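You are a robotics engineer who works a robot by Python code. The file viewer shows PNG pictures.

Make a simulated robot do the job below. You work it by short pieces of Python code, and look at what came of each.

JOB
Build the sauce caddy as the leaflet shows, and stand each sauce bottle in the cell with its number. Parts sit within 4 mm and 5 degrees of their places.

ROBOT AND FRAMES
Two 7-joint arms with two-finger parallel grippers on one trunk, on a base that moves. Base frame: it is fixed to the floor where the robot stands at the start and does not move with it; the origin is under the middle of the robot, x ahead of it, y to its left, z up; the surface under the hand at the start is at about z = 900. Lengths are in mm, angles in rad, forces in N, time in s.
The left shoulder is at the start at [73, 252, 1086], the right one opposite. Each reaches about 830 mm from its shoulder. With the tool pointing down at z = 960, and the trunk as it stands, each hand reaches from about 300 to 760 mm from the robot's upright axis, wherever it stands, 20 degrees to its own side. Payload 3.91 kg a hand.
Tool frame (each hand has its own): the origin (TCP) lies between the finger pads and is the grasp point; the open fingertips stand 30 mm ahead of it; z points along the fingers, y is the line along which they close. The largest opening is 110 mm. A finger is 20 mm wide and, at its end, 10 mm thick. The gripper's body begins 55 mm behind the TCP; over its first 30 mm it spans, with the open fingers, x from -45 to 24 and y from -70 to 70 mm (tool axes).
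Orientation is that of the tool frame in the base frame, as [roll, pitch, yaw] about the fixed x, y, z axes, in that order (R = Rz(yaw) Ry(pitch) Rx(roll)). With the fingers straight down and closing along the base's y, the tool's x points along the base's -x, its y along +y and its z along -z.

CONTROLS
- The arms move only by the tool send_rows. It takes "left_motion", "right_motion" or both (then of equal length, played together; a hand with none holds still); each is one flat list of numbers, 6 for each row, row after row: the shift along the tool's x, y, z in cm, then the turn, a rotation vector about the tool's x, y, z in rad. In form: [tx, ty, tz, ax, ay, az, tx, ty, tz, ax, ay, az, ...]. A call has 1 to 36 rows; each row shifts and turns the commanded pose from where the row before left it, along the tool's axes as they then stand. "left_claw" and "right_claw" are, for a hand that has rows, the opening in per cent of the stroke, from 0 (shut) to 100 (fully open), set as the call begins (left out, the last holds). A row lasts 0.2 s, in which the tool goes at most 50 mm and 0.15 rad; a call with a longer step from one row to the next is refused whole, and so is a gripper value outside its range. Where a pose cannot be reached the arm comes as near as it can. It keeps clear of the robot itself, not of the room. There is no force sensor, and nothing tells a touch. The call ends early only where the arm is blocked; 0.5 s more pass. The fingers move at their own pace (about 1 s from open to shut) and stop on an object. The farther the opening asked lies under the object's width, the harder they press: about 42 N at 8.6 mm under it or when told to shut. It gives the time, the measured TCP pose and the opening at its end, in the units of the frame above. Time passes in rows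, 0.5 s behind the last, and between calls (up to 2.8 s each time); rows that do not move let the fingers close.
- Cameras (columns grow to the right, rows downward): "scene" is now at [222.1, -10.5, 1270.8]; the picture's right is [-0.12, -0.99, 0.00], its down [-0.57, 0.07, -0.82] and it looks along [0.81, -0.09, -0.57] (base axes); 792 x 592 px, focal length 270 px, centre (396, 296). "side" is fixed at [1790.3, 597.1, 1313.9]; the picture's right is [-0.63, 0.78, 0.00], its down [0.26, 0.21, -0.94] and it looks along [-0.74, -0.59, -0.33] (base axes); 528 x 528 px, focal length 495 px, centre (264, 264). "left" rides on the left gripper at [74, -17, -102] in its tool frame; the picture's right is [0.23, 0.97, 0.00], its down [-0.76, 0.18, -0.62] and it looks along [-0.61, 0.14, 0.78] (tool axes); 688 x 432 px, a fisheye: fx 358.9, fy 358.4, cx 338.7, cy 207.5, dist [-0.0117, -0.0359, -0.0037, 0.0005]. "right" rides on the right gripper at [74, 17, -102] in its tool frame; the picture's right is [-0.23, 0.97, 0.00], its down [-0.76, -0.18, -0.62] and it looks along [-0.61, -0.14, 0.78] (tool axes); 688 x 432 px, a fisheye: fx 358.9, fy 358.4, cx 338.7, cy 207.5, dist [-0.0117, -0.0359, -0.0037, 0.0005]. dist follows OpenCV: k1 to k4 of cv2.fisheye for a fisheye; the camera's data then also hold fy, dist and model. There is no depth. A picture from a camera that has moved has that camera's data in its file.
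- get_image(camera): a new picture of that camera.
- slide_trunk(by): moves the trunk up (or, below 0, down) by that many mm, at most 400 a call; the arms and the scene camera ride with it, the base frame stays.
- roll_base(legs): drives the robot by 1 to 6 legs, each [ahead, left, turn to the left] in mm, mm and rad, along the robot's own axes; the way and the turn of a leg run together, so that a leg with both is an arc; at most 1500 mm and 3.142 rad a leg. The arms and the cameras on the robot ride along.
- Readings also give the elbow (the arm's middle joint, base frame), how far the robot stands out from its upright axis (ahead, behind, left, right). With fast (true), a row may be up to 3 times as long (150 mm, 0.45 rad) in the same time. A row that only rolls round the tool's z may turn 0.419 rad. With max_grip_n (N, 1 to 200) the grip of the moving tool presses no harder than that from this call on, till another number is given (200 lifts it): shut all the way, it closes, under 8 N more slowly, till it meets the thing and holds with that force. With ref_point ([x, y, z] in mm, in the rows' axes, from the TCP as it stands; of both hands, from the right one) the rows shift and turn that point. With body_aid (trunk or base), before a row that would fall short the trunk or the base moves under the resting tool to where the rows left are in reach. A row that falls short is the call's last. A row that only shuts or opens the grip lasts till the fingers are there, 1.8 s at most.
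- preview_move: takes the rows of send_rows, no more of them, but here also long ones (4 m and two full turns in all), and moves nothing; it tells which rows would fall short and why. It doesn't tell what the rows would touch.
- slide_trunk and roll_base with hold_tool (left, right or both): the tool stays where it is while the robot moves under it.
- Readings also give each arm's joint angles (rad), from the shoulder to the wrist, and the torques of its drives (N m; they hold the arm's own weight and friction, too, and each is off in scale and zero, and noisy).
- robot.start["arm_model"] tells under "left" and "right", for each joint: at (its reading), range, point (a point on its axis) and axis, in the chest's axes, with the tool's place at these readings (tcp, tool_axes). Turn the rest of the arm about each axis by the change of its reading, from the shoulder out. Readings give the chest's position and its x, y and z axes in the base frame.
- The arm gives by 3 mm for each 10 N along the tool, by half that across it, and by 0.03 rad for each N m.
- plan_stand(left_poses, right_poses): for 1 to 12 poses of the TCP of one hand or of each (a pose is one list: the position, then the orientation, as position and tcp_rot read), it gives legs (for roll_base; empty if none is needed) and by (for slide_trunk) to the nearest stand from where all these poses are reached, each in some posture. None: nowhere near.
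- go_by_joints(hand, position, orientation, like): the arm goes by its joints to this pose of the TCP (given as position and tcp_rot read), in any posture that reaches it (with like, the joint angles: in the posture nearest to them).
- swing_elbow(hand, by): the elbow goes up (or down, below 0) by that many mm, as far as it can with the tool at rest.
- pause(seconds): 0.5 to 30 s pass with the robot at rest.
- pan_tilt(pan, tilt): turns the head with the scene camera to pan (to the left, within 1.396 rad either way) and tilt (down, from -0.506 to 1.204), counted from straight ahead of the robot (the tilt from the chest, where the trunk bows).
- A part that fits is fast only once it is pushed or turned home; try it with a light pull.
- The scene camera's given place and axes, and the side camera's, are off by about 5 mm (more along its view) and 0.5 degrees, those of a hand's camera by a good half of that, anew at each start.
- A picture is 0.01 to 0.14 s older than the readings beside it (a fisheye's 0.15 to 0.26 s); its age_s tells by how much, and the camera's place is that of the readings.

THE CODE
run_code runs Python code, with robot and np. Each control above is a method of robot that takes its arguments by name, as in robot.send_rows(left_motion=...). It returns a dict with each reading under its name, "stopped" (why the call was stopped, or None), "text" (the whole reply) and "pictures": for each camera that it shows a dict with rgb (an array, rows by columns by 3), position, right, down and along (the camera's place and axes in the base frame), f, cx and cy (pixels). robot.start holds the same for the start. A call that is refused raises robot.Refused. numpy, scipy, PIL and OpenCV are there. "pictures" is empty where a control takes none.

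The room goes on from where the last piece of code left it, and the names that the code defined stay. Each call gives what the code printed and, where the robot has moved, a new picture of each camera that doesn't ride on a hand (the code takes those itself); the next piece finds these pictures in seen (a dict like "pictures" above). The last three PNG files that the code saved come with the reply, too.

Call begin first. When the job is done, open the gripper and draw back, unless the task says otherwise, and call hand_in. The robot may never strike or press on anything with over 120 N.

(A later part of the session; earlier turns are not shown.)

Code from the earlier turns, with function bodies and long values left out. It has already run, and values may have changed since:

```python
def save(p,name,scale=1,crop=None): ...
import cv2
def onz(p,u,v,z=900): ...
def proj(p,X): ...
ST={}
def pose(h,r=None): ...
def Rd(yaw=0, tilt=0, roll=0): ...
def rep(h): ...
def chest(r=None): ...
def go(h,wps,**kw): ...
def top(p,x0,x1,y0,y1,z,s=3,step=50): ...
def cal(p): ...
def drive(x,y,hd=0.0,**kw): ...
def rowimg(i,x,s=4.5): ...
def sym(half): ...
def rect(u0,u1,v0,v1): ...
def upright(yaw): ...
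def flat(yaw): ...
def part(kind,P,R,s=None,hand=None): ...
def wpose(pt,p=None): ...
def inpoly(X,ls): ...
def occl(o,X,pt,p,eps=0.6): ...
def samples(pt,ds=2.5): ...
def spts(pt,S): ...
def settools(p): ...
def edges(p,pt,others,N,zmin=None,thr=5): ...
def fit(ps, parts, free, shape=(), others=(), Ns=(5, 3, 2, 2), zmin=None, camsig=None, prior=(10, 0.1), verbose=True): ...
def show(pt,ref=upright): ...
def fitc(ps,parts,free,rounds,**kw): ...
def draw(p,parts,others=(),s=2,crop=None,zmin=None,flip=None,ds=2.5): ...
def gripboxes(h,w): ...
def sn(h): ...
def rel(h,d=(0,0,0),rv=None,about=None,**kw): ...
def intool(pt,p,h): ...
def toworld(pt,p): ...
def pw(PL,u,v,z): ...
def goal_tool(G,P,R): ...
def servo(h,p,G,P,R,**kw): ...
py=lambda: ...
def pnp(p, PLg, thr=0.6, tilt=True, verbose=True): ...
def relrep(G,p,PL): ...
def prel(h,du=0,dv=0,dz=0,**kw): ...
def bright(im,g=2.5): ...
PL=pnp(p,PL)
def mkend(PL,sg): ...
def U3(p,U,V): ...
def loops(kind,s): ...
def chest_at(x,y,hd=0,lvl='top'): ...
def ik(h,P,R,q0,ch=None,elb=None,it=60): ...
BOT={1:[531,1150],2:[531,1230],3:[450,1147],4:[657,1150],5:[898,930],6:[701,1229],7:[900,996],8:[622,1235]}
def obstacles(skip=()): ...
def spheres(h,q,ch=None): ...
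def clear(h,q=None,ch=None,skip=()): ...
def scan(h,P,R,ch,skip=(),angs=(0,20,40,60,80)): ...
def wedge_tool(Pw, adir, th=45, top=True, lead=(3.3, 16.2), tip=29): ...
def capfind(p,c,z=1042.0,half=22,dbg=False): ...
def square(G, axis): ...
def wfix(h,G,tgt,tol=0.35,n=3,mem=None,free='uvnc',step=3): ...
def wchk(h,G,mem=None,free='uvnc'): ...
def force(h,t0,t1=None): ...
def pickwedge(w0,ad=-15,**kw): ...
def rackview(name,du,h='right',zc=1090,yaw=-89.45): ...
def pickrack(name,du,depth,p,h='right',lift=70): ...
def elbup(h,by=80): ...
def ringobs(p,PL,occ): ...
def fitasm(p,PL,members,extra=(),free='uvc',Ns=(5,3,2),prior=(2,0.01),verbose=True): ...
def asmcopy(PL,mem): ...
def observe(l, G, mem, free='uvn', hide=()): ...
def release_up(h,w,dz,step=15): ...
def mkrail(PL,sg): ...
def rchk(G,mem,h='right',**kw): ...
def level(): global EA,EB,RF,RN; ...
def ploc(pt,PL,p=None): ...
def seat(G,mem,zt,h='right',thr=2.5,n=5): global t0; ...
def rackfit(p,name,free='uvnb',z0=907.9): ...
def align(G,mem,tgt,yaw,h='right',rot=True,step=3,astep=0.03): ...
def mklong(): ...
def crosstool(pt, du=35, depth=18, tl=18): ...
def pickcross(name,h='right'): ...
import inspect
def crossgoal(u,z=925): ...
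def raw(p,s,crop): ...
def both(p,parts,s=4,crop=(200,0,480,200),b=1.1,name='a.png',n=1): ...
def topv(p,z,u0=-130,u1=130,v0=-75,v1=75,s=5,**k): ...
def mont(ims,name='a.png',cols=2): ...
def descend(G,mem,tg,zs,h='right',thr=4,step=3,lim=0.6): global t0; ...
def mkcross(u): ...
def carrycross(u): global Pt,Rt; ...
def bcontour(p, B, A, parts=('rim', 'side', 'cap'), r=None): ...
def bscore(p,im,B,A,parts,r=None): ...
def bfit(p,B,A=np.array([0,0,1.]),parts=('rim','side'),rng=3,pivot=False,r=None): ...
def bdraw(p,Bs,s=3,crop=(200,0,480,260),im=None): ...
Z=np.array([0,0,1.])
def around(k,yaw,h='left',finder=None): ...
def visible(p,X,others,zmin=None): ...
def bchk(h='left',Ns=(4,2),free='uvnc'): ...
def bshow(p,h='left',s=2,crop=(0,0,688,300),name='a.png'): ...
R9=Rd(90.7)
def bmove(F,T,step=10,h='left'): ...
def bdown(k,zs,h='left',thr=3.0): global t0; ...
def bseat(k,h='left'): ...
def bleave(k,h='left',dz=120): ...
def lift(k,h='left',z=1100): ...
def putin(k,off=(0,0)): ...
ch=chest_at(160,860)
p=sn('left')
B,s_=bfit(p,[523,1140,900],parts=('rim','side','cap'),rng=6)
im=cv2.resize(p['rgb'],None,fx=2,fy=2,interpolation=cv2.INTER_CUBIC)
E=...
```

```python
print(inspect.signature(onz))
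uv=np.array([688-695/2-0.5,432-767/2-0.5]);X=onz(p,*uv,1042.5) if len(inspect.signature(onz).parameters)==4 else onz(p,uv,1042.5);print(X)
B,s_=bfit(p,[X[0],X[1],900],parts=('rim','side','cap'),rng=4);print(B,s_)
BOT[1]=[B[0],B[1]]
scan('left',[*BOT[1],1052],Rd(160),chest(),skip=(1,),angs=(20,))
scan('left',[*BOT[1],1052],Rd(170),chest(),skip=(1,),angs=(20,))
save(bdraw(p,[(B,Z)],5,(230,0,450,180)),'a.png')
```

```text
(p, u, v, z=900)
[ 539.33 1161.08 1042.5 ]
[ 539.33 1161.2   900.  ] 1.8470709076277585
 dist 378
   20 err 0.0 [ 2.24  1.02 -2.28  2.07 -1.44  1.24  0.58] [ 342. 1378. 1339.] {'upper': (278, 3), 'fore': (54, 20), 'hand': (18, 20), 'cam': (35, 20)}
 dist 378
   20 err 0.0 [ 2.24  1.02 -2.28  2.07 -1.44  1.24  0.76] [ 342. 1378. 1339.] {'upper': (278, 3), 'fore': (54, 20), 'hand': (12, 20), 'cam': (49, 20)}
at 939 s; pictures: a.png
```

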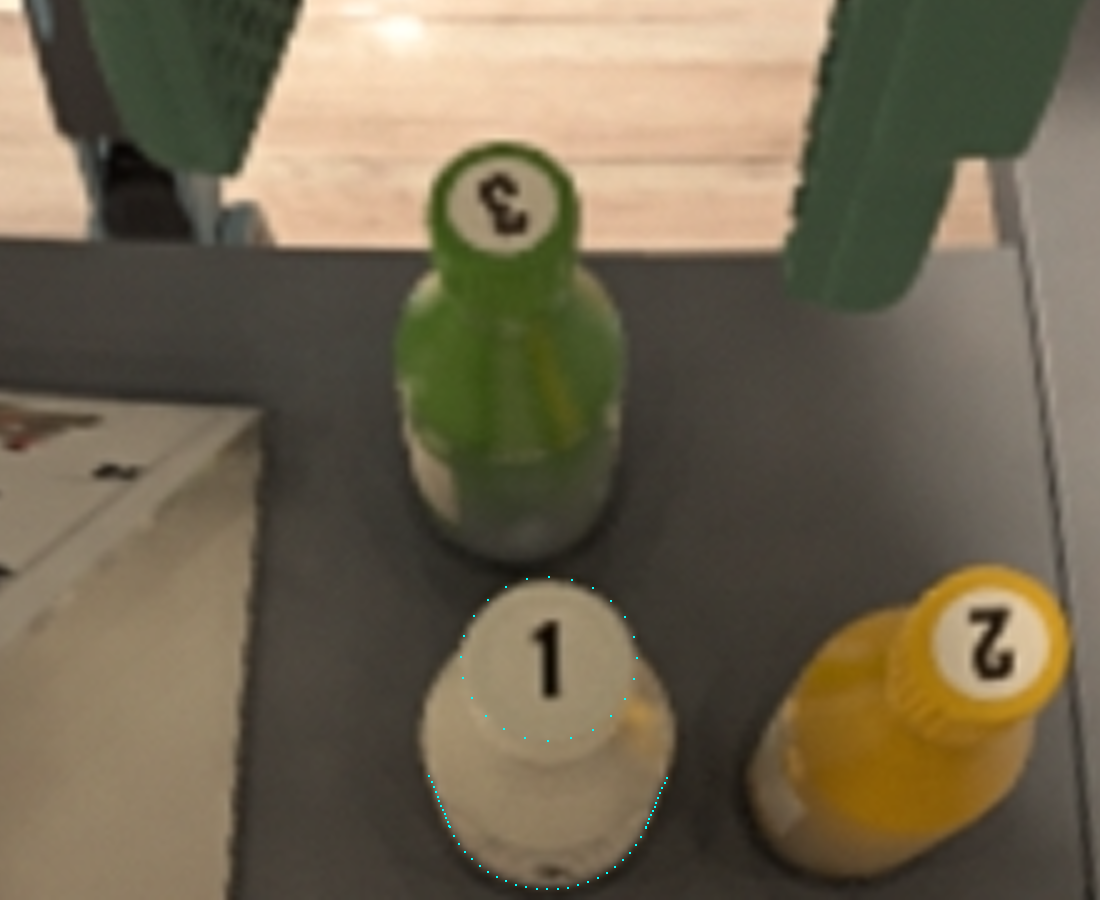

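```python
def whitefind(p,c):
    B,s_=bfit(p,[c[0],c[1],900],parts=('rim','side','cap'),rng=3);R=p['tools']['left'][1];return B+R[:,0]*0.4+[0,0,142.5]
p,B=around(1,157,finder=whitefind)
im0=bdraw(p,[(B,Z)],3,(240,20,450,240))
im=lift(1,z=1090);mont([im0,im],'a.png',2)
```

```text
{'upper': (285, 3), 'fore': (115, 20), 'hand': (51, 20), 'cam': (70, 20)}
cap [ 539.95 1161.3  1042.5 ]
cap [ 539.69 1161.4  1042.5 ]
cap [ 539.94 1161.87 1042.5 ] to go [-1.11 -0.72  1.78]
to go [ 0.66  0.36 -1.4 ]
body [ 538.94 1162.12  900.  ] 1.9 {'upper': (274, 3), 'fore': (56, 20), 'hand': (21, 20), 'cam': (32, 20)}
width 25.1
foot in tool [  0.02   0.1  153.79] width 25.1
at 951 s; pictures: scene, side, a.png
```

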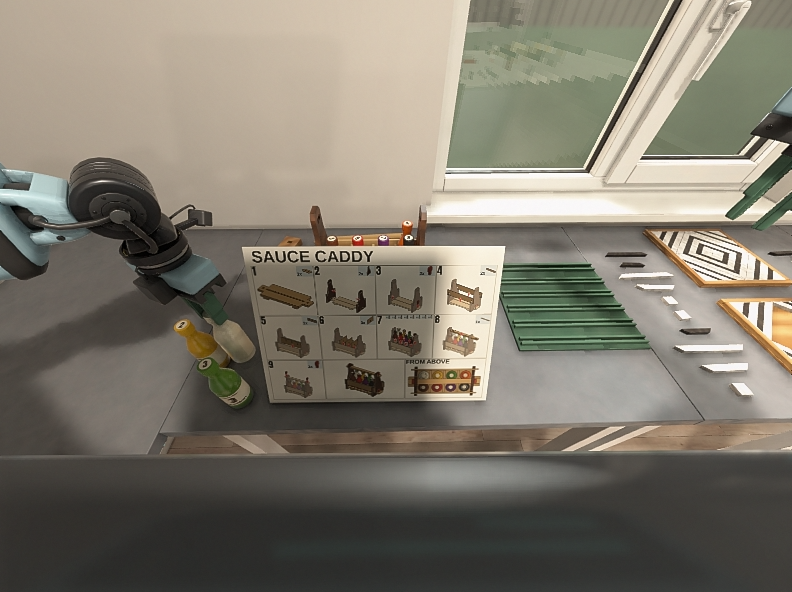

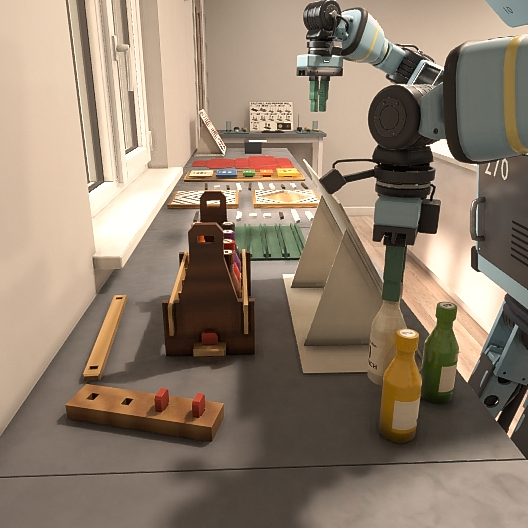

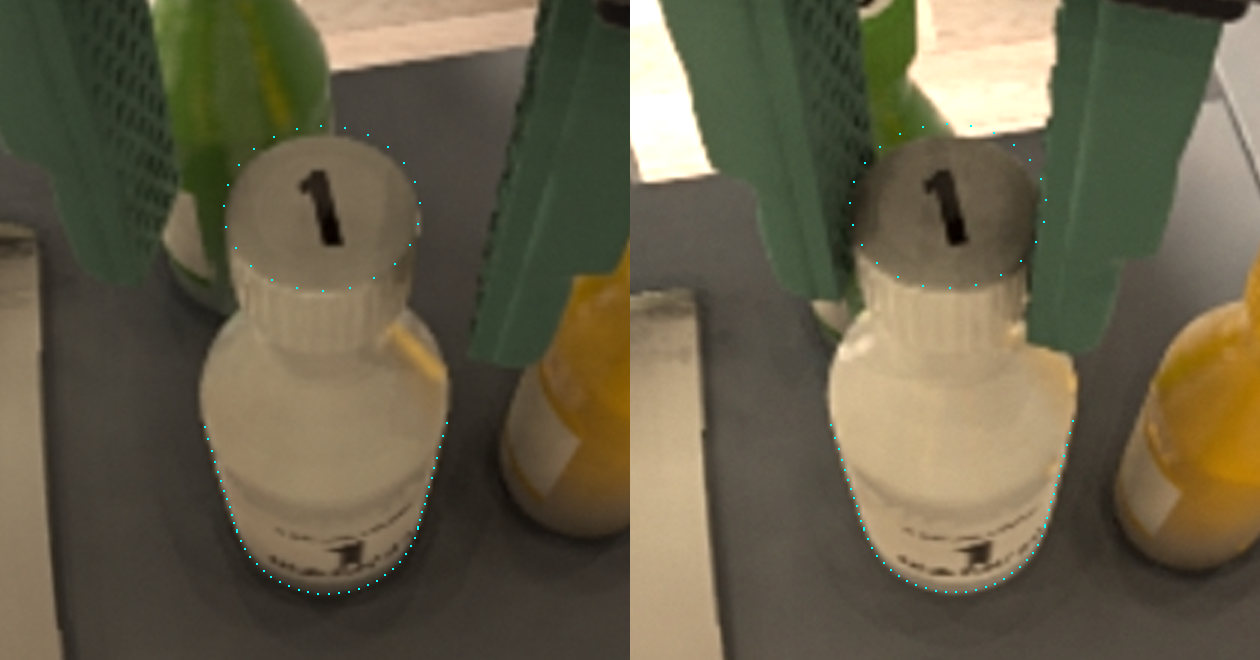

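```python
def fwd():
    P0,R0_=pose('left');go('left',[([P0[0],P0[1],1212],R0_),([565,1190,1243],R9)],step=20,astep=0.1);print(clear('left'))
    drive(285,830);rep('left');print(clear('left'),ST['left_width'])
fwd()
go('left',[([690,1100,1242],R9),([690,965,1242],R9),(pw(PL,-65,29,1242),R9)],step=22);print(clear('left'))
p,F=bchk(Ns=(8,4,2));print(PL['P'],py());bshow(p)
```

```text
left P [ 563.8 1190.1 1243.5] rot(xyz vs down) [-0.1 -0.1 90.5] w 25.1 q [2.335, 1.031, -1.855, 1.803, -1.204, 1.754, -0.801] elb [ 326. 1378. 1367.]
{'upper': (290, 3), 'fore': (226, 20), 'hand': (151, 20), 'cam': (165, 20)}
base [292.8 826.3] hd -0.008 trunk [-512.0, 3.0] chest [ 277.  826. 1261.] head [0.0, 0.848] t 957.0
left P [ 697.8 1158.9 1244.9] rot(xyz vs down) [-0.2 -0.2 90.4] w 25.1 q [2.337, 1.031, -1.855, 1.805, -1.203, 1.756, -0.798] elb [ 463. 1348. 1369.]
{'upper': (212, 3), 'fore': (217, 20), 'hand': (148, 20), 'cam': (200, 20)} 25.1
left P [ 816.6  969.1 1241.3] rot(xyz vs down) [ 0.1  0.2 90.7] w 25.1 q [2.154, 0.386, -1.803, 1.232, -1.157, 1.66, -0.737] elb [ 589. 1175. 1393.]
{'upper': (153, 20), 'fore': (150, 'wall'), 'hand': (128, 'wall'), 'cam': (163, 'wall')}
foot uvz [ -64.34   29.19 1088.13] cap [-64.77  29.39]
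[787.76 904.   919.  ] 0.5410140589726192
at 962 s; pictures: scene, side, a.png
```

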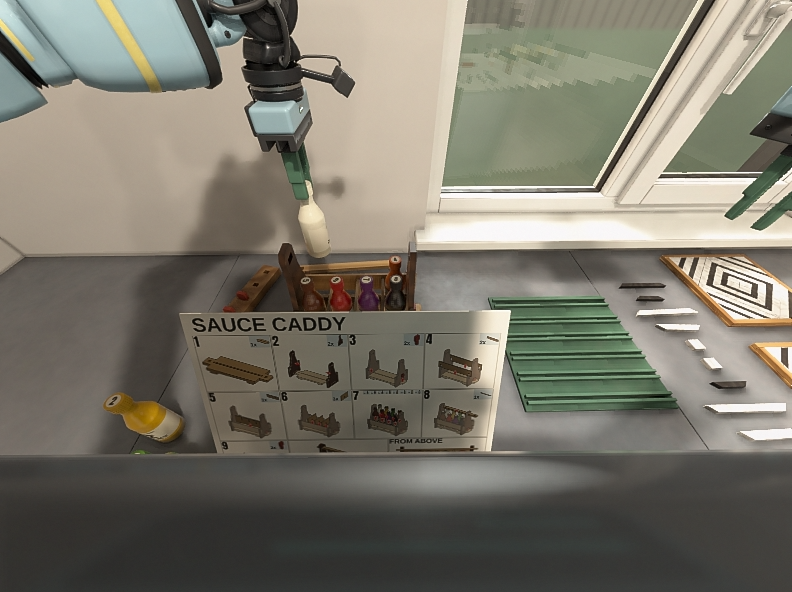

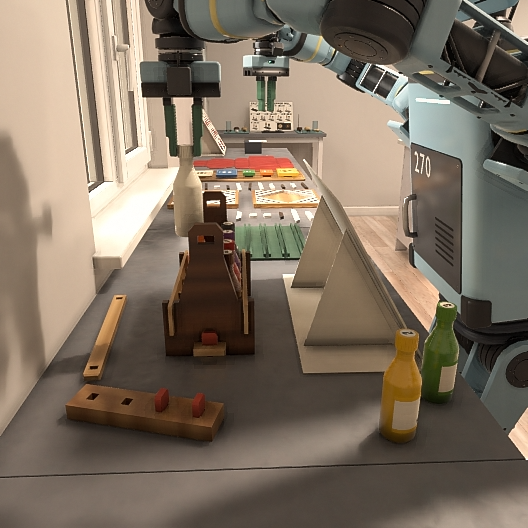

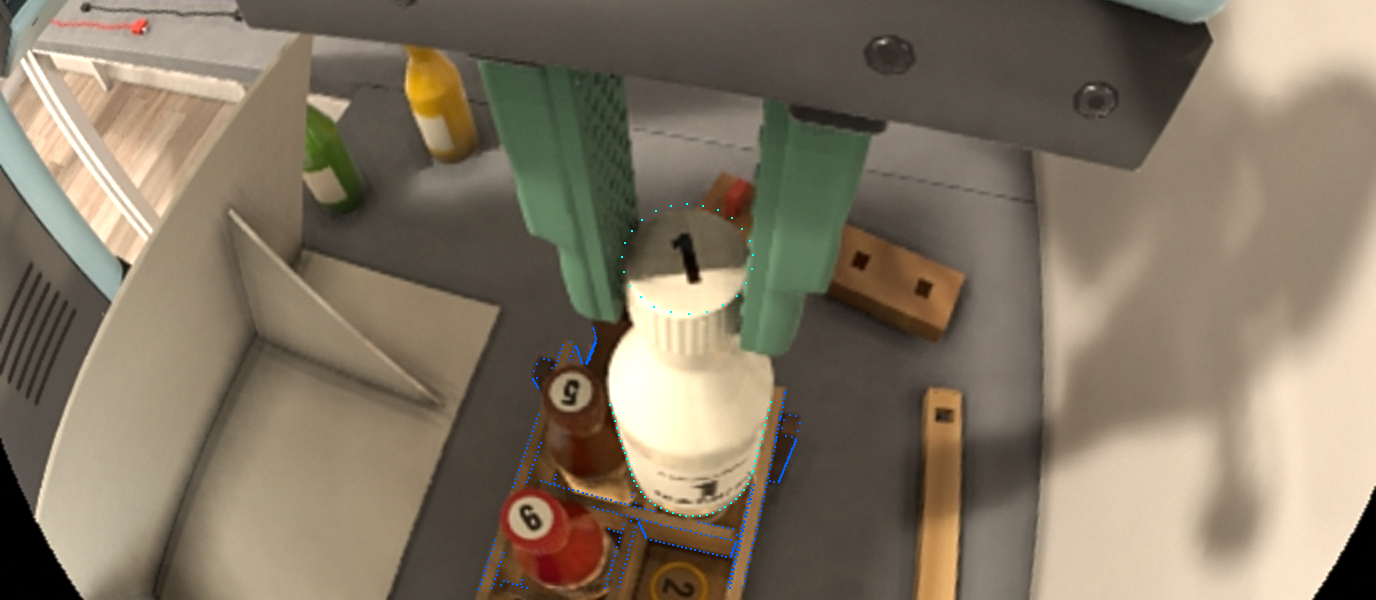

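```python
p=putin(1,off=(8,0))
```

```text
foot uvz [ -64.3    29.11 1088.27] cap [-64.72  29.33]
foot uvz [ -78.64   29.66 1044.44] cap [-78.99  30.07]
foot uvz [ -83.52   29.24 1006.95] cap [-84.03  29.64]
foot uvz [ -87.37   28.67 1000.35] cap [-87.92  29.12]
foot uvz [ -87.36   28.76 1000.73] cap [-87.9   29.08]
foot uvz [-86.6   29.12 992.47] cap [-86.95  29.52]
   dF [-0.  -0.3 -0.3]
foot uvz [-87.43  28.17 982.93] cap [-87.87  28.61]
   dF [-0.   0.1  0.7]
foot uvz [-87.32  28.4  954.63] cap [-87.77  28.83]
   dF [ 0.1  0.  -1.1]
foot uvz [-87.48  29.   935.34] cap [-87.79  29.4 ]
   dF [-0.1  0.2  0.9]
{'upper': (118, 20), 'fore': (99, 30), 'hand': (9, 30), 'cam': (115, 30)}
foot uvz [-87.36  28.91 935.45] cap [-87.66  29.31]
foot uvz [-88.64  29.08 926.49] cap [-88.99  29.25]
   dF [-0.1 -0.1 -0.2]
foot uvz [-87.6   29.07 925.25] cap [-87.92  29.57]
   F [-0.   0.1  0.1]
foot uvz [-87.22  29.36 923.47] cap [-87.54  29.69]
   F [-0.1 -0.  -0.2]
{'upper': (147, 20), 'fore': (150, 'wall'), 'hand': (115, 30), 'cam': (162, 'wall')}
cap in plate frame [-87.9  33. ] 26 PL [787.6 904.6 919.1] 0.73
at 985 s; pictures: scene, side, a.png
```

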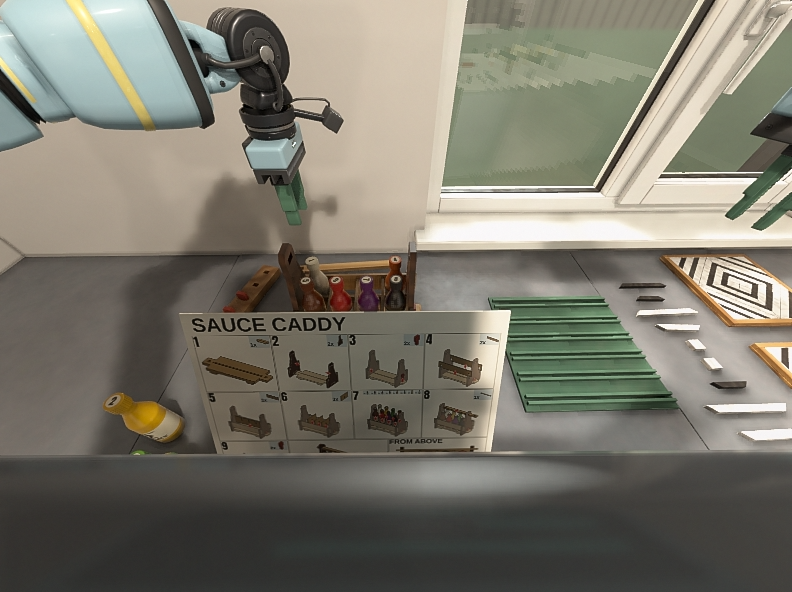

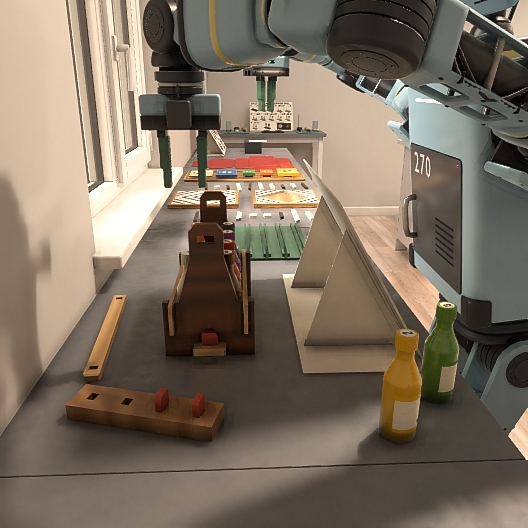

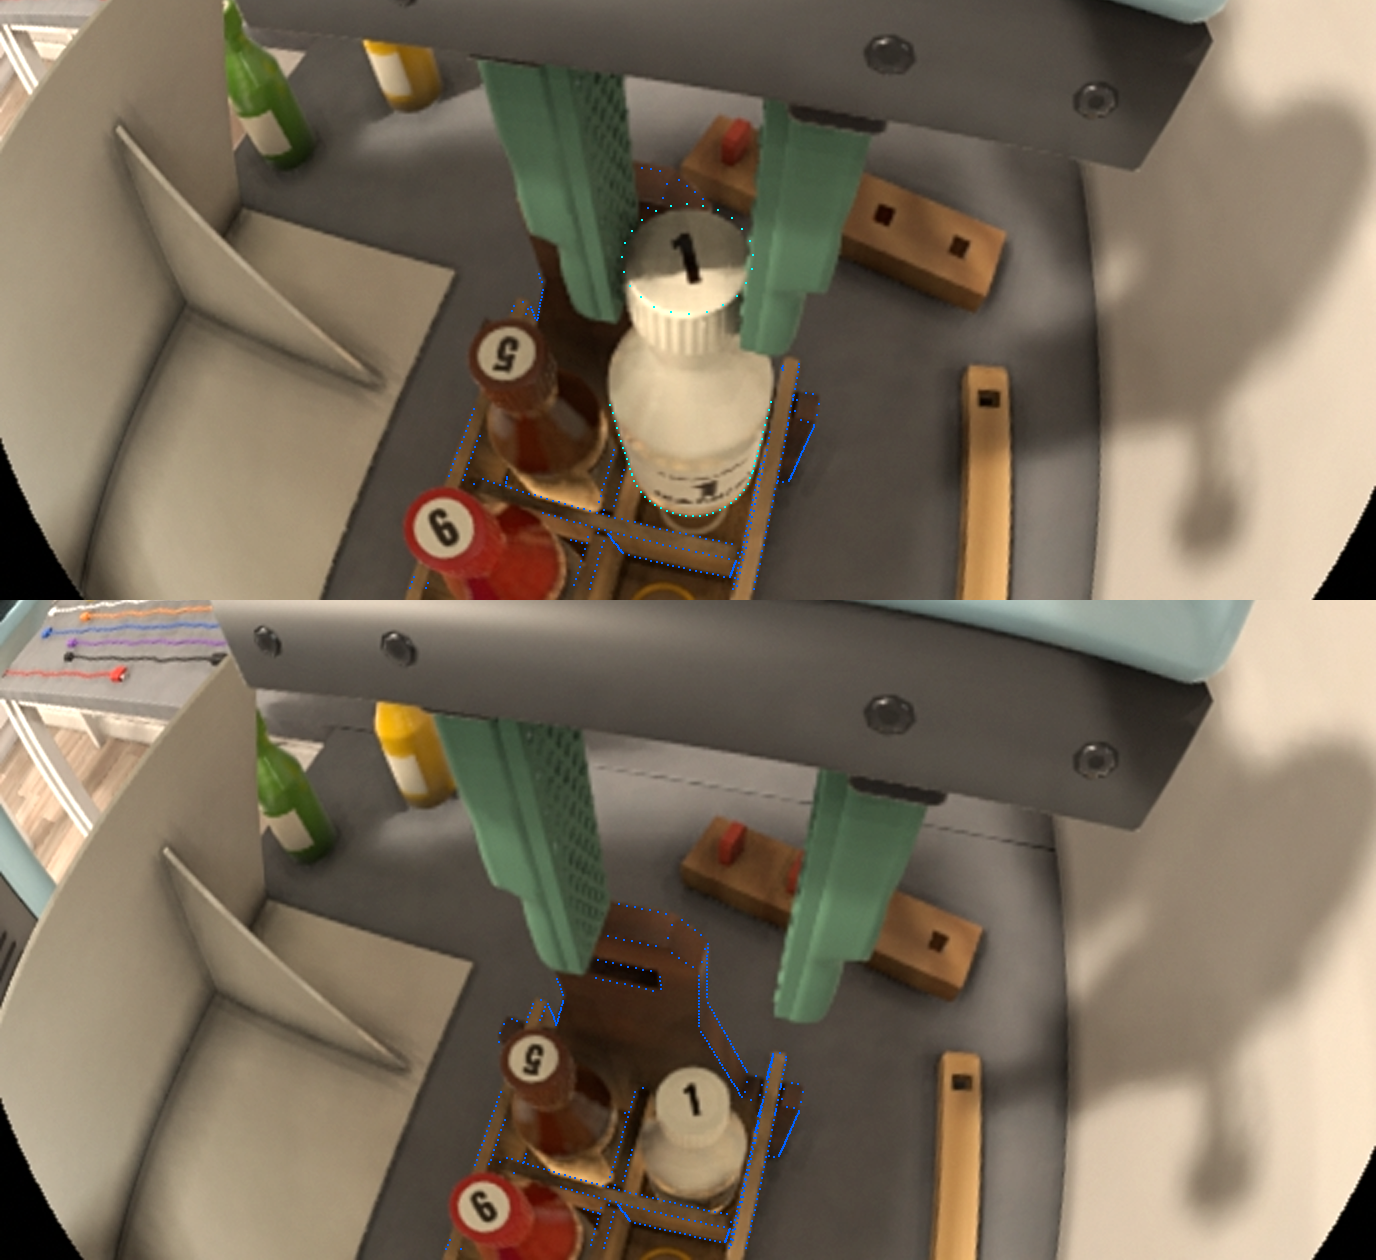

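```python
def back(y=865):
    go('left',[([780,1050,1240],R9),([690,1180,1250],R9)],claw=42,step=30,quiet=True);print(clear('left'))
    drive(160,y);rep('left');print(clear('left'))
back()
go('left',[([*BOT[2],1190],Rd(120))],claw=42,step=25,quiet=True)
p,B=around(2,120)
im=lift(2,z=1090);save(im,'a.png')
```

```text
{'upper': (213, 3), 'fore': (225, 20), 'hand': (159, 20), 'cam': (201, 20)}
base [159.7 863.5] hd 0.001 trunk [-512.0, 2.0] chest [ 146.  861. 1261.] head [0.0, 0.848] t 988.9
left P [ 556.6 1218.9 1250.2] rot(xyz vs down) [-0.1 -0.3 91.1] w 45.8 q [2.344, 1.084, -1.836, 1.81, -1.213, 1.801, -0.824] elb [ 317. 1394. 1361.]
{'upper': (291, 3), 'fore': (243, 20), 'hand': (173, 20), 'cam': (175, 20)}
{'upper': (289, 3), 'fore': (152, 20), 'hand': (118, 20), 'cam': (78, 20)}
cap [ 539.7  1228.25 1042.5 ]
cap [ 538.95 1228.75 1042.5 ]
cap [ 538.95 1228.   1042.5 ] to go [-0.89  0.69 -1.13]
to go [ 0.06 -0.41 -0.11]
body [ 538.58 1228.75  900.  ] 1.55 {'upper': (281, 3), 'fore': (104, 20), 'hand': (76, 3), 'cam': (42, 20)}
width 24.5
foot in tool [  0.06   0.1  152.7 ] width 24.5
at 1001 s; pictures: scene, side, a.png
```

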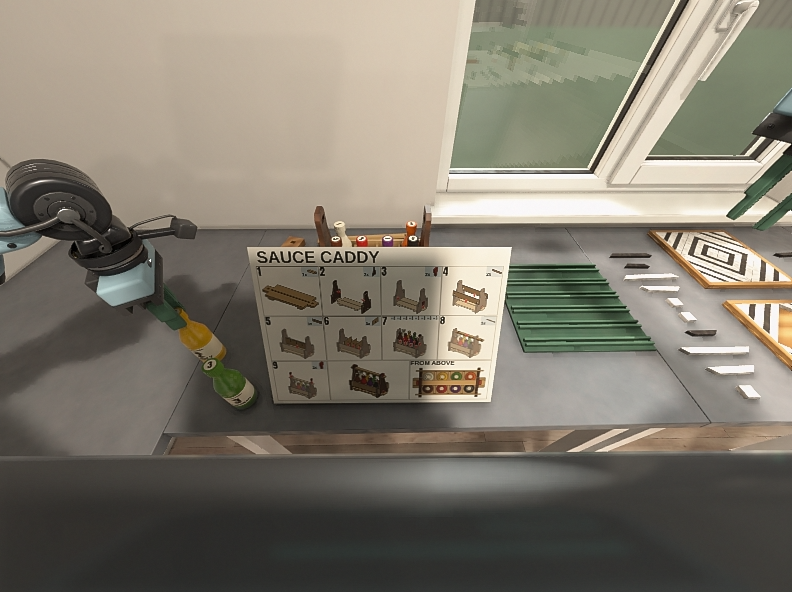

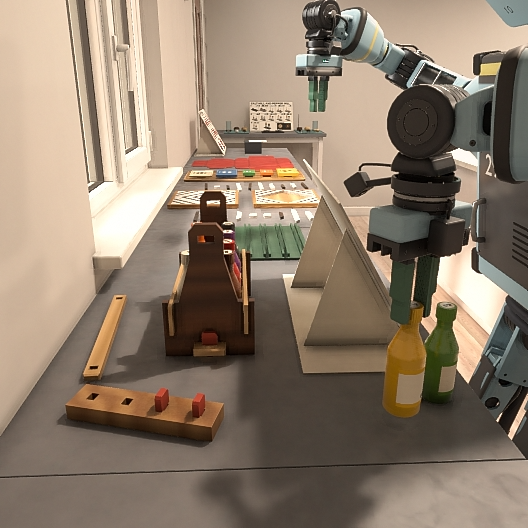

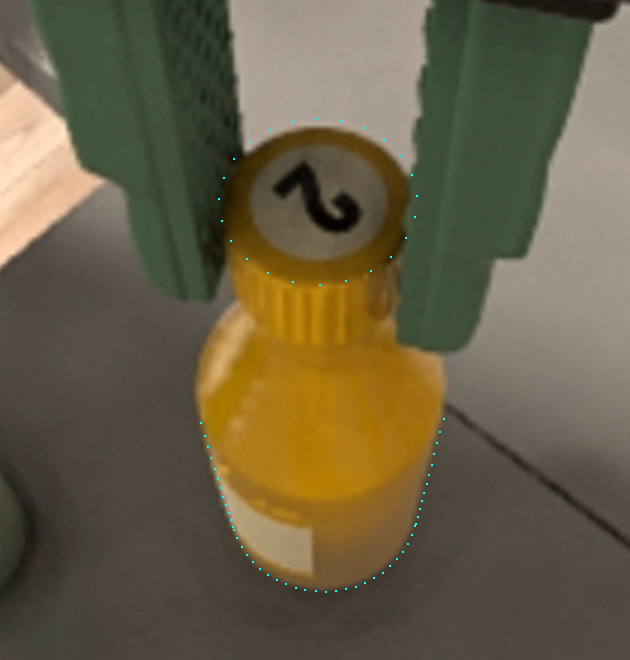

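```python
fwd()
go('left',[([690,1100,1242],R9),([690,940,1242],R9),(pw(PL,-24,30,1242),R9)],step=22);print(clear('left'))
p=putin(2,off=(3,1))
```

```text
left P [ 567.8 1191.1 1244.9] rot(xyz vs down) [ 0.1  0.  90.5] w 24.5 q [2.276, 1.011, -1.808, 1.789, -1.211, 1.765, -0.785] elb [ 333. 1379. 1365.]
{'upper': (290, 3), 'fore': (225, 20), 'hand': (151, 20), 'cam': (164, 20)}
base [290.7 830.5] hd -0.001 trunk [-514.0, 0.0] chest [ 269.  828. 1263.] head [0.0, 0.848] t 1005.9
left P [ 692.5 1156.2 1245.4] rot(xyz vs down) [ 0.   0.  90.5] w 24.5 q [2.276, 1.012, -1.808, 1.789, -1.211, 1.765, -0.785] elb [ 460. 1348. 1367.]
{'upper': (217, 3), 'fore': (215, 20), 'hand': (146, 20), 'cam': (199, 20)} 24.5
left P [ 819.2  930.8 1240. ] rot(xyz vs down) [ 0.1  0.  90.5] w 24.5 q [2.107, 0.257, -1.772, 1.103, -1.169, 1.677, -0.735] elb [ 593. 1136. 1388.]
{'upper': (146, 20), 'fore': (148, 'wall'), 'hand': (126, 'wall'), 'cam': (161, 'wall')}
foot uvz [ -25.67   30.96 1086.89] cap [-25.57  31.48]
foot uvz [ -24.33   30.91 1045.52] cap [-24.28  31.41]
foot uvz [ -28.8    29.42 1008.43] cap [-28.76  30.12]
foot uvz [ -27.55   28.97 1000.51] cap [-27.63  29.7 ]
foot uvz [ -27.53   28.97 1000.54] cap [-27.61  29.69]
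foot uvz [-28.42  28.46 992.16] cap [-28.51  29.03]
   dF [ 0.  -0.1  0.1]
foot uvz [-28.65  28.96 982.4 ] cap [-28.49  29.41]
   dF [ 0.2  0.1 -0.6]
foot uvz [-29.83  28.64 955.05] cap [-29.87  29.16]
   dF [-0.   0.2 -0.5]
foot uvz [-29.21  28.92 934.79] cap [-29.21  29.54]
   dF [-0.  -0.1 -0. ]
{'upper': (94, 20), 'fore': (103, 30), 'hand': (50, 30), 'cam': (81, 30)}
foot uvz [-29.19  29.07 935.06] cap [-29.19  29.66]
foot uvz [-28.38  29.53 926.53] cap [-28.4   30.15]
   dF [-0.2 -0.1  0.5]
foot uvz [-28.45  28.63 925.01] cap [-28.34  29.25]
   F [ 0.1  0.2 -0.2]
foot uvz [-29.45  28.82 924.36] cap [-29.35  29.26]
   F [0.2 0.1 0. ]
foot uvz [-28.08  29.01 923.29] cap [-27.89  29.27]
   F [0.1 0.3 1.6]
{'upper': (134, 20), 'fore': (148, 'wall'), 'hand': (126, 'wall'), 'cam': (161, 'wall')}
cap in plate frame [-27.1  29. ] 84 PL [789.  904.9 919.3] 0.72
at 1034 s; pictures: scene, side, a.png
```

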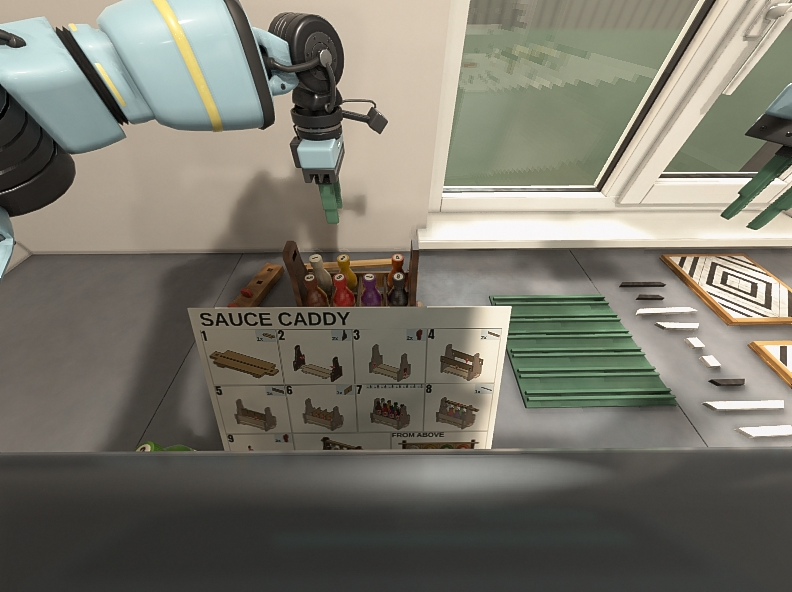

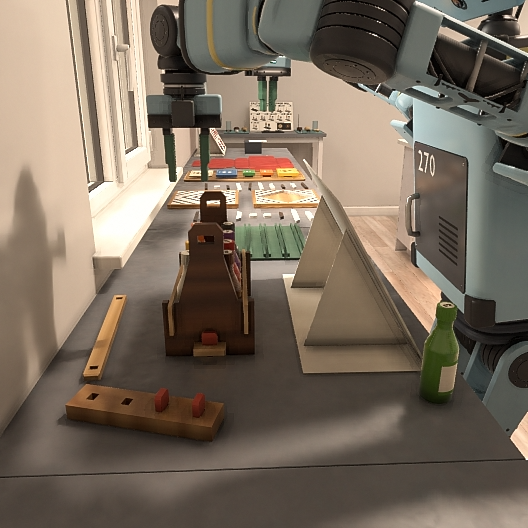

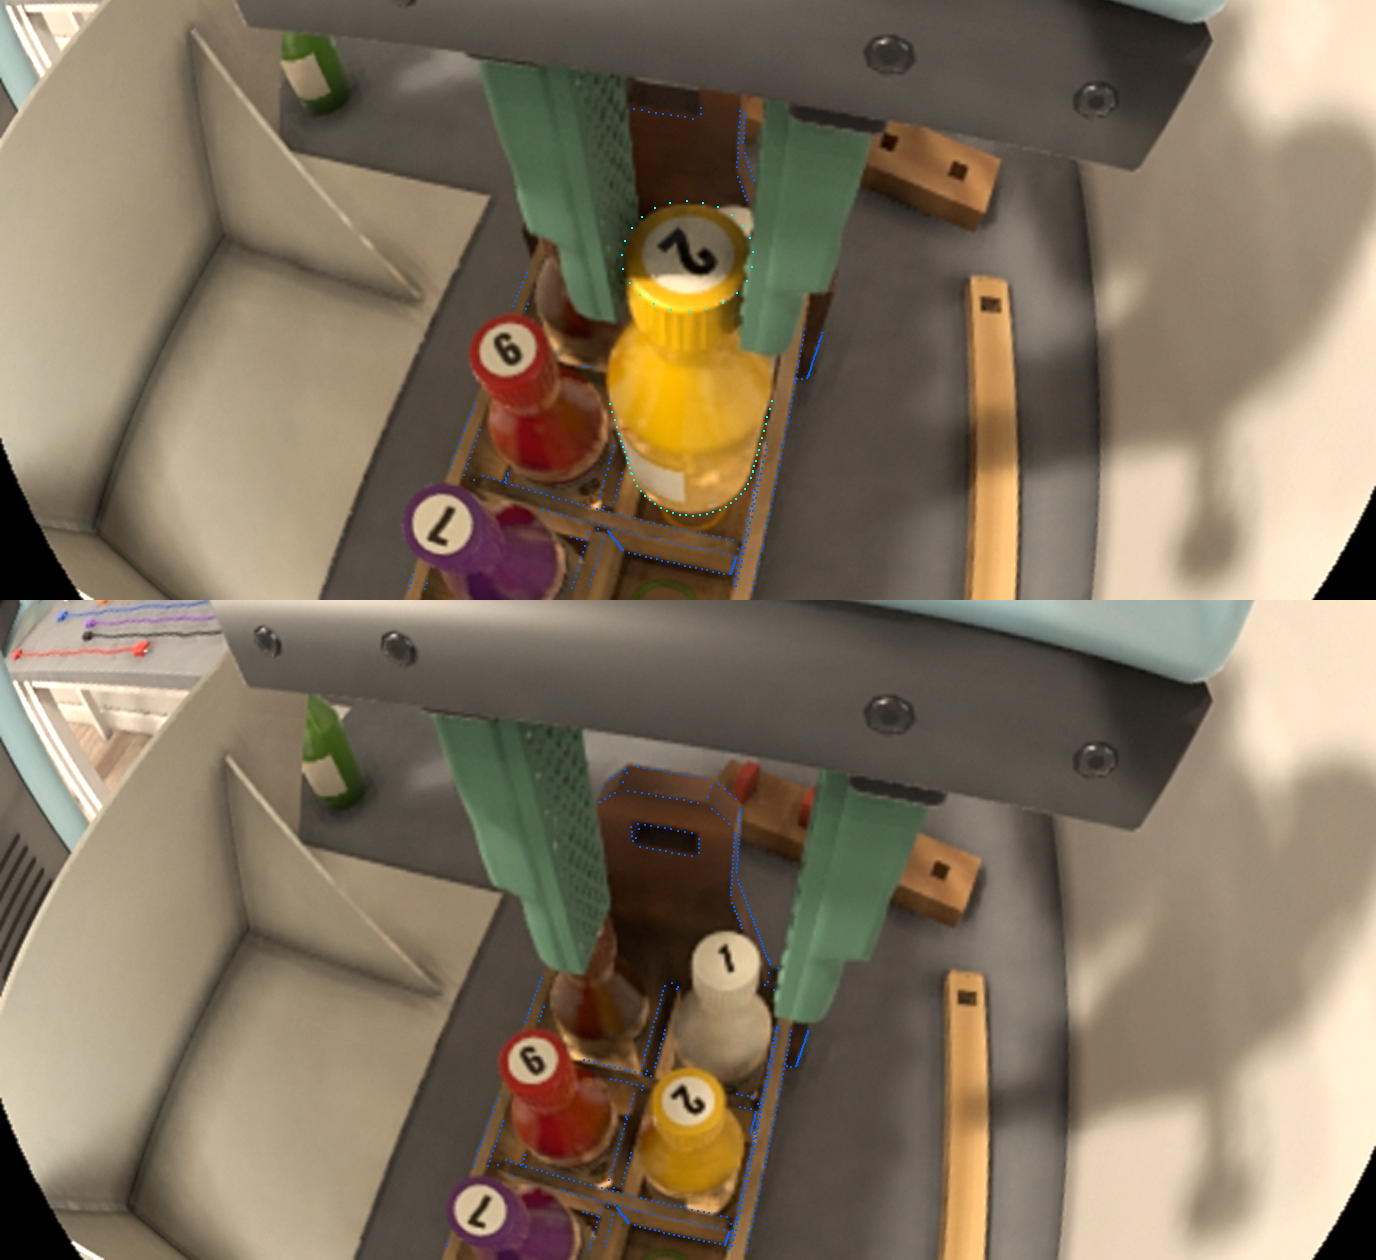

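```python
go('left',[([780,1050,1240],R9),([690,1180,1250],R9)],claw=42,step=30,quiet=True);print(clear('left'))
drive(135,885);rep('left')
go('left',[([*BOT[3],1190],Rd(90))],claw=42,step=25);print(clear('left'))
p,B=around(3,90)
im=lift(3,z=1090);save(im,'a.png')
```

```text
{'upper': (216, 3), 'fore': (226, 20), 'hand': (159, 20), 'cam': (202, 20)}
base [130.1 886. ] hd 0.001 trunk [-514.0, 1.0] chest [ 115.  883. 1262.] head [0.0, 0.848] t 1038.2
left P [ 532.9 1232.1 1252.7] rot(xyz vs down) [-0.   0.1 91. ] w 45.8 q [2.311, 1.059, -1.815, 1.787, -1.215, 1.796, -0.82] elb [ 295. 1413. 1363.]
left P [ 461.1 1151.5 1190.2] rot(xyz vs down) [-0.1 -0.2 90.1] w 45.8 q [2.244, 1.066, -1.801, 2.185, -1.216, 1.632, -0.469] elb [ 297. 1412. 1350.]
{'upper': (313, 3), 'fore': (198, 20), 'hand': (115, 20), 'cam': (151, 20)}
{'upper': (323, 'table'), 'fore': (149, 20), 'hand': (80, 20), 'cam': (108, 20)}
cap [ 461.7  1151.25 1042.5 ]
cap [ 461.95 1152.25 1042.5 ]
cap [ 462.7 1153.  1042.5] to go [-1.45 -0.12  0.01]
to go [ 0.14 -0.17  0.02]
body [ 460.07 1156.    900.  ] 1.56 {'upper': (315, 'table'), 'fore': (100, 20), 'hand': (52, 20), 'cam': (70, 20)}
width 24.8
foot in tool [ -0.13   0.1  152.48] width 24.8
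at 1051 s; pictures: scene, side, a.png
```

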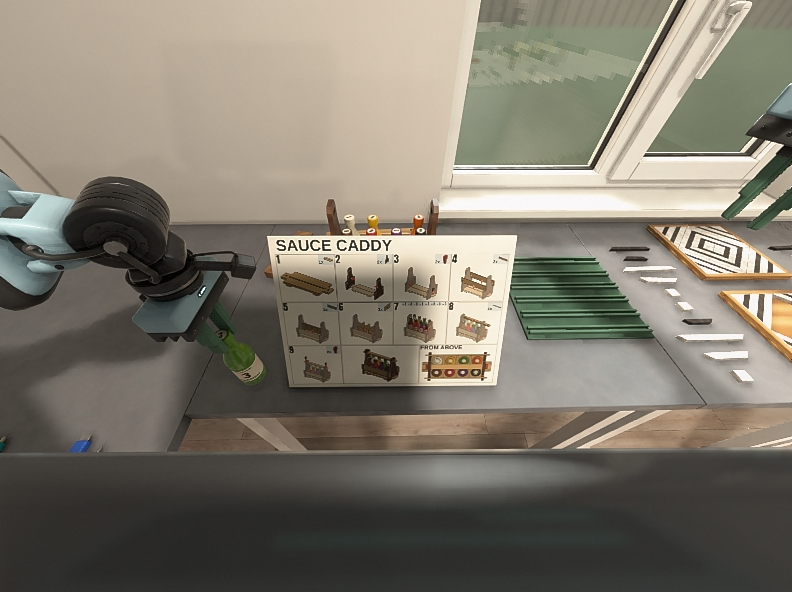

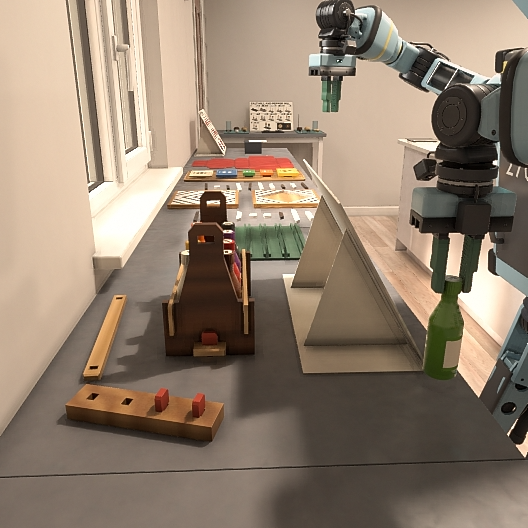

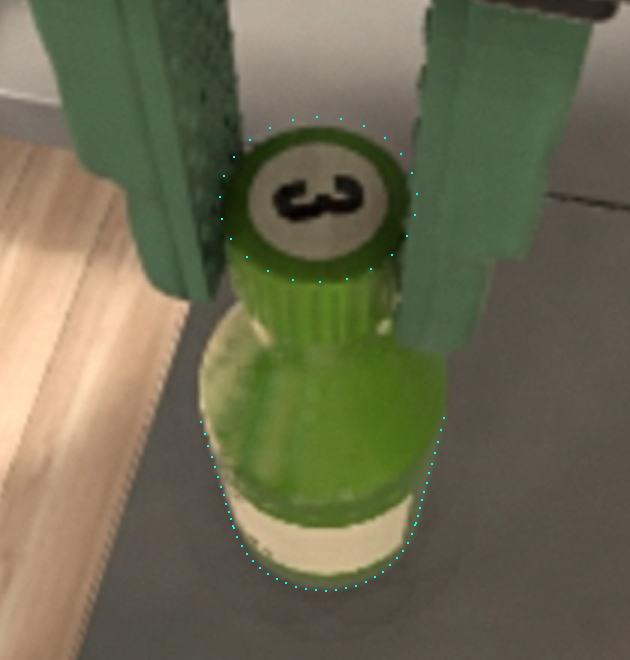

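```python
P0,R0_=pose('left');go('left',[([480,1200,1170],R0_),([545,1225,1243],R9)],step=20);print(clear('left'))
drive(285,825);rep('left');print(clear('left'),ST['left_width'])
go('left',[([690,1100,1242],R9),([690,885,1242],R9),(pw(PL,29.6,30,1242),R9)],step=22);print(clear('left'))
p=putin(3,off=(0,1))
```

```text
left P [ 542.6 1225.5 1243.4] rot(xyz vs down) [-0.4 -0.2 90.6] w 24.8 q [2.285, 1.03, -1.822, 1.772, -1.23, 1.763, -0.826] elb [ 301. 1406. 1364.]
{'upper': (333, 'table'), 'fore': (241, 20), 'hand': (171, 20), 'cam': (172, 20)}
base [288.8 822.4] hd -0.007 trunk [-514.0, 0.0] chest [ 269.  822. 1263.] head [0.0, 0.848] t 1055.4
left P [ 697.8 1164.1 1243.3] rot(xyz vs down) [-0.3 -0.1 90.4] w 24.8 q [2.285, 1.03, -1.822, 1.768, -1.227, 1.766, -0.826] elb [ 458. 1342. 1363.]
{'upper': (225, 20), 'fore': (216, 20), 'hand': (149, 20), 'cam': (200, 20)} 24.8
left P [ 819.3  875.2 1243.7] rot(xyz vs down) [-0.3 -0.1 90.4] w 24.8 q [2.108, 0.127, -1.759, 0.998, -1.161, 1.682, -0.707] elb [ 599. 1086. 1387.]
{'upper': (141, 20), 'fore': (148, 'wall'), 'hand': (126, 'wall'), 'cam': (161, 'wall')}
foot uvz [  28.92   31.14 1089.33] cap [29.14 30.76]
foot uvz [  27.65   30.07 1046.12] cap [27.69 29.82]
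foot uvz [  31.07   28.25 1007.45] cap [31.21 27.95]
foot uvz [  29.86   29.36 1001.22] cap [29.96 28.99]
foot uvz [  29.89   29.35 1001.33] cap [29.99 28.98]
foot uvz [ 29.76  28.61 992.14] cap [29.89 28.32]
   dF [-0.1 -0.  -0.2]
foot uvz [ 29.14  29.04 982.57] cap [29.31 28.89]
   dF [0.3 0.2 0. ]
foot uvz [ 29.71  28.78 955.86] cap [29.82 28.61]
   dF [-0.2 -0.1 -0.2]
foot uvz [ 30.41  29.25 935.06] cap [30.59 29.11]
   dF [ 0.2  0.1 -0.4]
{'upper': (80, 20), 'fore': (117, 30), 'hand': (63, 30), 'cam': (60, 30)}
foot uvz [ 30.42  29.16 935.15] cap [30.6  29.02]
foot uvz [ 29.26  29.31 926.95] cap [29.36 29.09]
   dF [ 0.  -0.2 -0.1]
foot uvz [ 30.37  29.45 925.31] cap [30.33 29.19]
   F [ 0.  -0.1  0.1]
foot uvz [ 29.03  28.55 924.85] cap [29.09 28.35]
   F [0.  0.4 0.1]
foot uvz [ 30.27  28.57 924.36] cap [30.08 28.44]
   F [ 0.  -0.1  4.1]
{'upper': (128, 20), 'fore': (150, 'wall'), 'hand': (128, 'wall'), 'cam': (162, 30)}
cap in plate frame [29.9 30. ] 89 PL [788.4 903.5 919. ] 0.59
at 1084 s; pictures: scene, side, a.png
```

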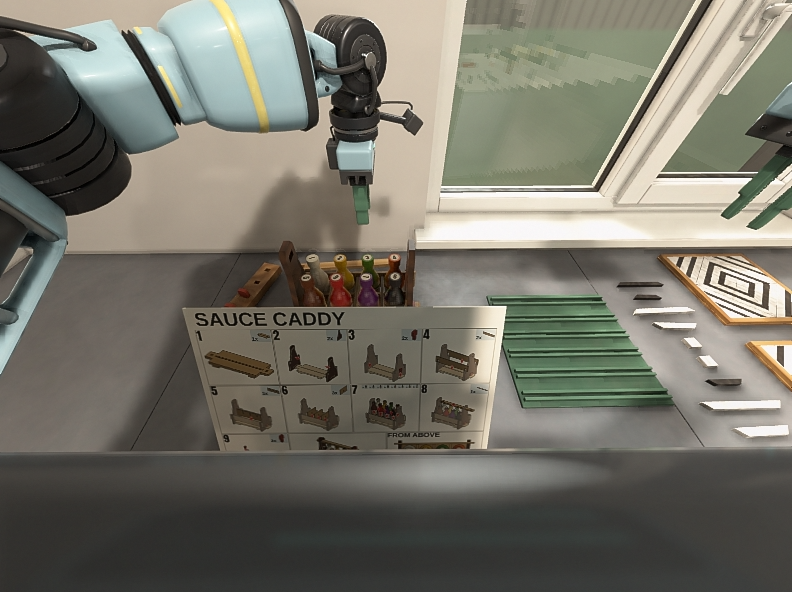

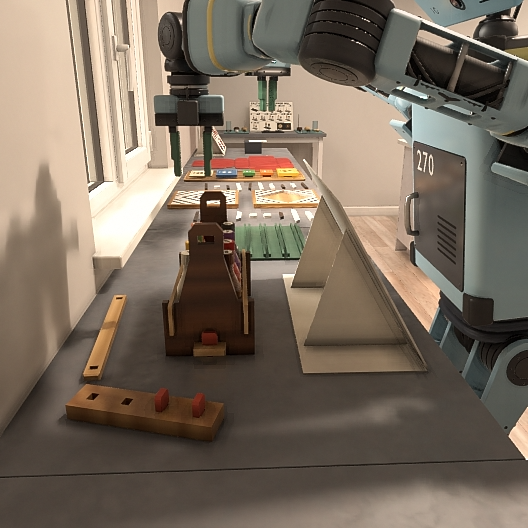

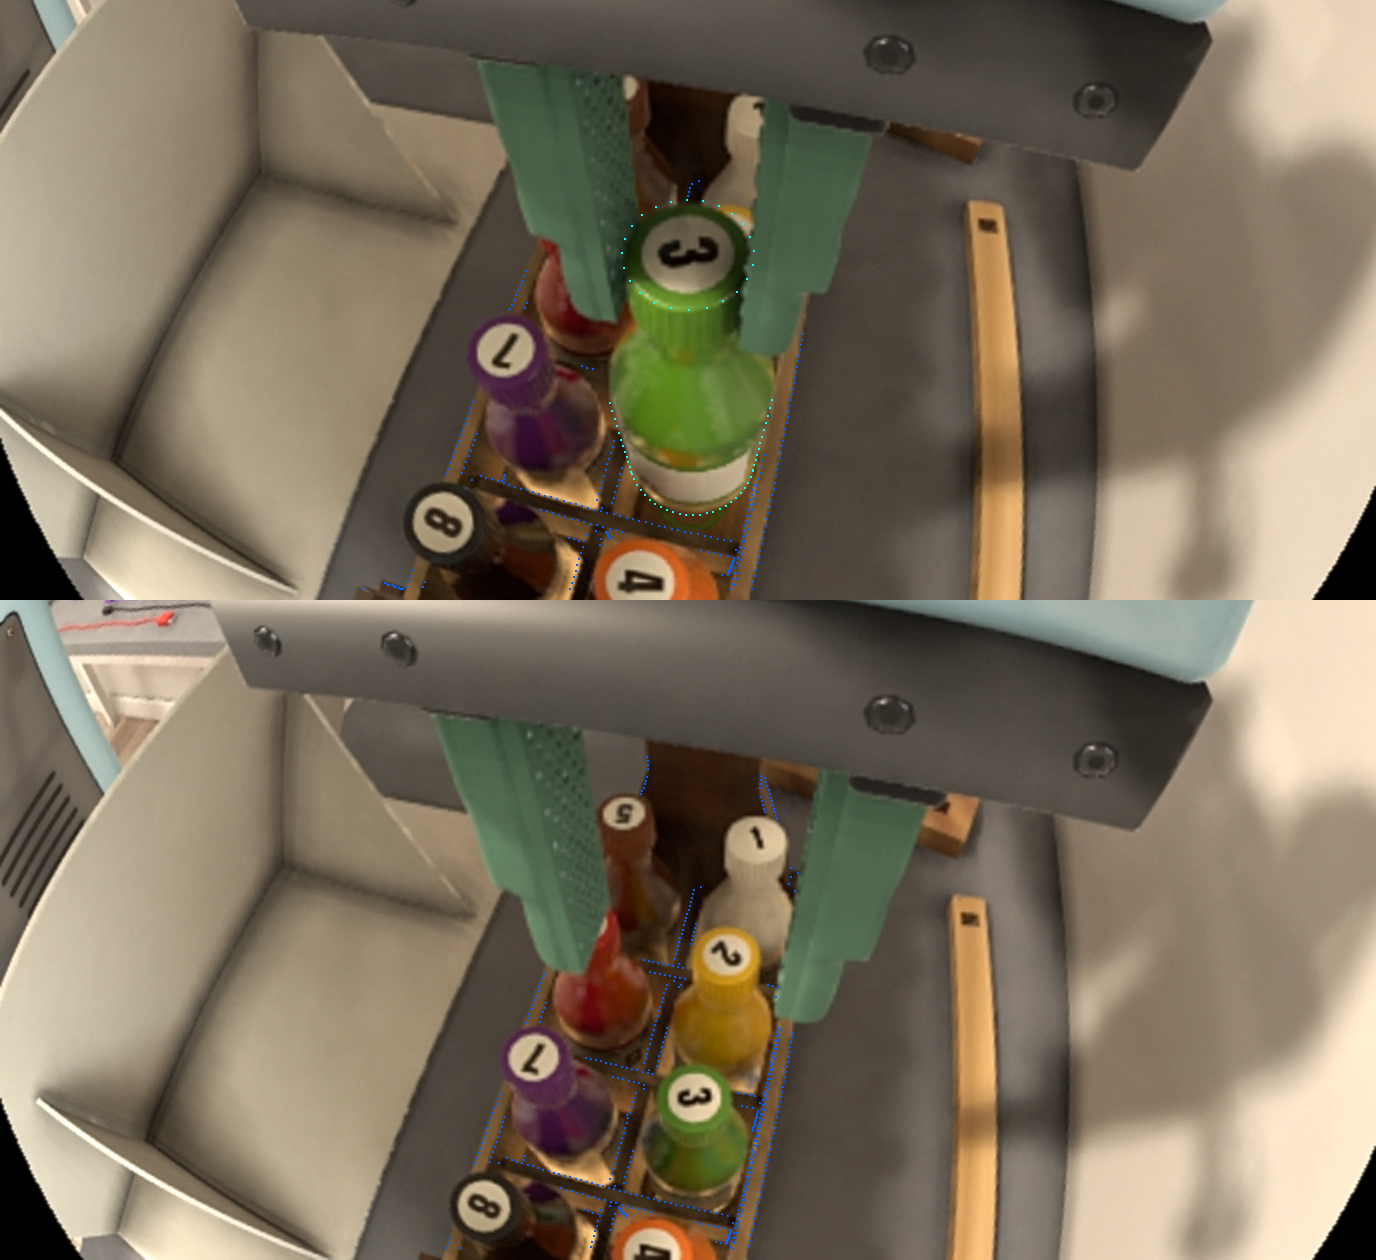

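```python
HV=[]
for P_,R_ in [([860,900,1200],Rd(90,0,0)),([850,1040,1190],Rd(0,25)),([860,1130,1130],Rd(20,30)),([880,1150,1090],Rd(60,20))]:
    print(P_);scan('left',P_,R_,chest(),angs=(30,))
```

```text
[860, 900, 1200]
 dist 610
   30 err 0.0 [ 2.08  0.07 -2.01  0.82 -1.01  1.56 -0.91] [ 602. 1069. 1377.] {'upper': (134, 20), 'fore': (107, 'wall'), 'hand': (85, 'wall'), 'cam': (121, 'wall')}
[850, 1040, 1190]
 dist 492
   30 err 0.0 [ 2.31  0.58 -2.2   1.58 -1.4   1.05 -2.23] [ 536. 1235. 1416.] {'upper': (194, 20), 'fore': (175, 20), 'hand': (107, 30), 'cam': (118, 30)}
[860, 1130, 1130]
 dist 484
   30 err 0.0 [ 2.24  0.69 -2.29  1.63 -1.69  1.03 -1.85] [ 530. 1268. 1385.] {'upper': (190, 20), 'fore': (126, 30), 'hand': (68, 30), 'cam': (57, 30)}
[880, 1150, 1090]
 dist 559
   30 err 0.0 [ 2.03  0.53 -2.19  1.22 -1.49  1.3  -1.46] [ 577. 1221. 1344.] {'upper': (141, 20), 'fore': (110, 30), 'hand': (80, 'wall'), 'cam': (31, 30)}
at 1084 s; pictures: none, as the robot has not moved
```

```python
go('left',[([860,860,1200],Rd(90,0,0))],step=20,quiet=True);HV.append(sn('left'))
go('left',[([860,1000,1200],Rd(90,0,0))],step=25,quiet=True);HV.append(sn('left'))
go('left',[([850,1000,1190],Rd(10,20))],step=25,quiet=True);HV.append(sn('left'));print(clear('left'))
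go('left',[([850,1130,1180],Rd(20,25)),([870,1140,1120],Rd(25,25))],step=25,quiet=True);HV.append(sn('left'));print(clear('left'))
mont([top(q,880,1060,760,1200,912,s=2,step=20) for q in HV],'a.png',2)
mont([raw(q,1,(0,0,688,432)) for q in HV],'b.png',2)
```

```text
{'upper': (153, 20), 'fore': (169, 20), 'hand': (110, 30), 'cam': (139, 30)}
{'upper': (165, 20), 'fore': (127, 30), 'hand': (76, 30), 'cam': (54, 30)}
at 1093 s; pictures: scene, side, a.png, b.png
```

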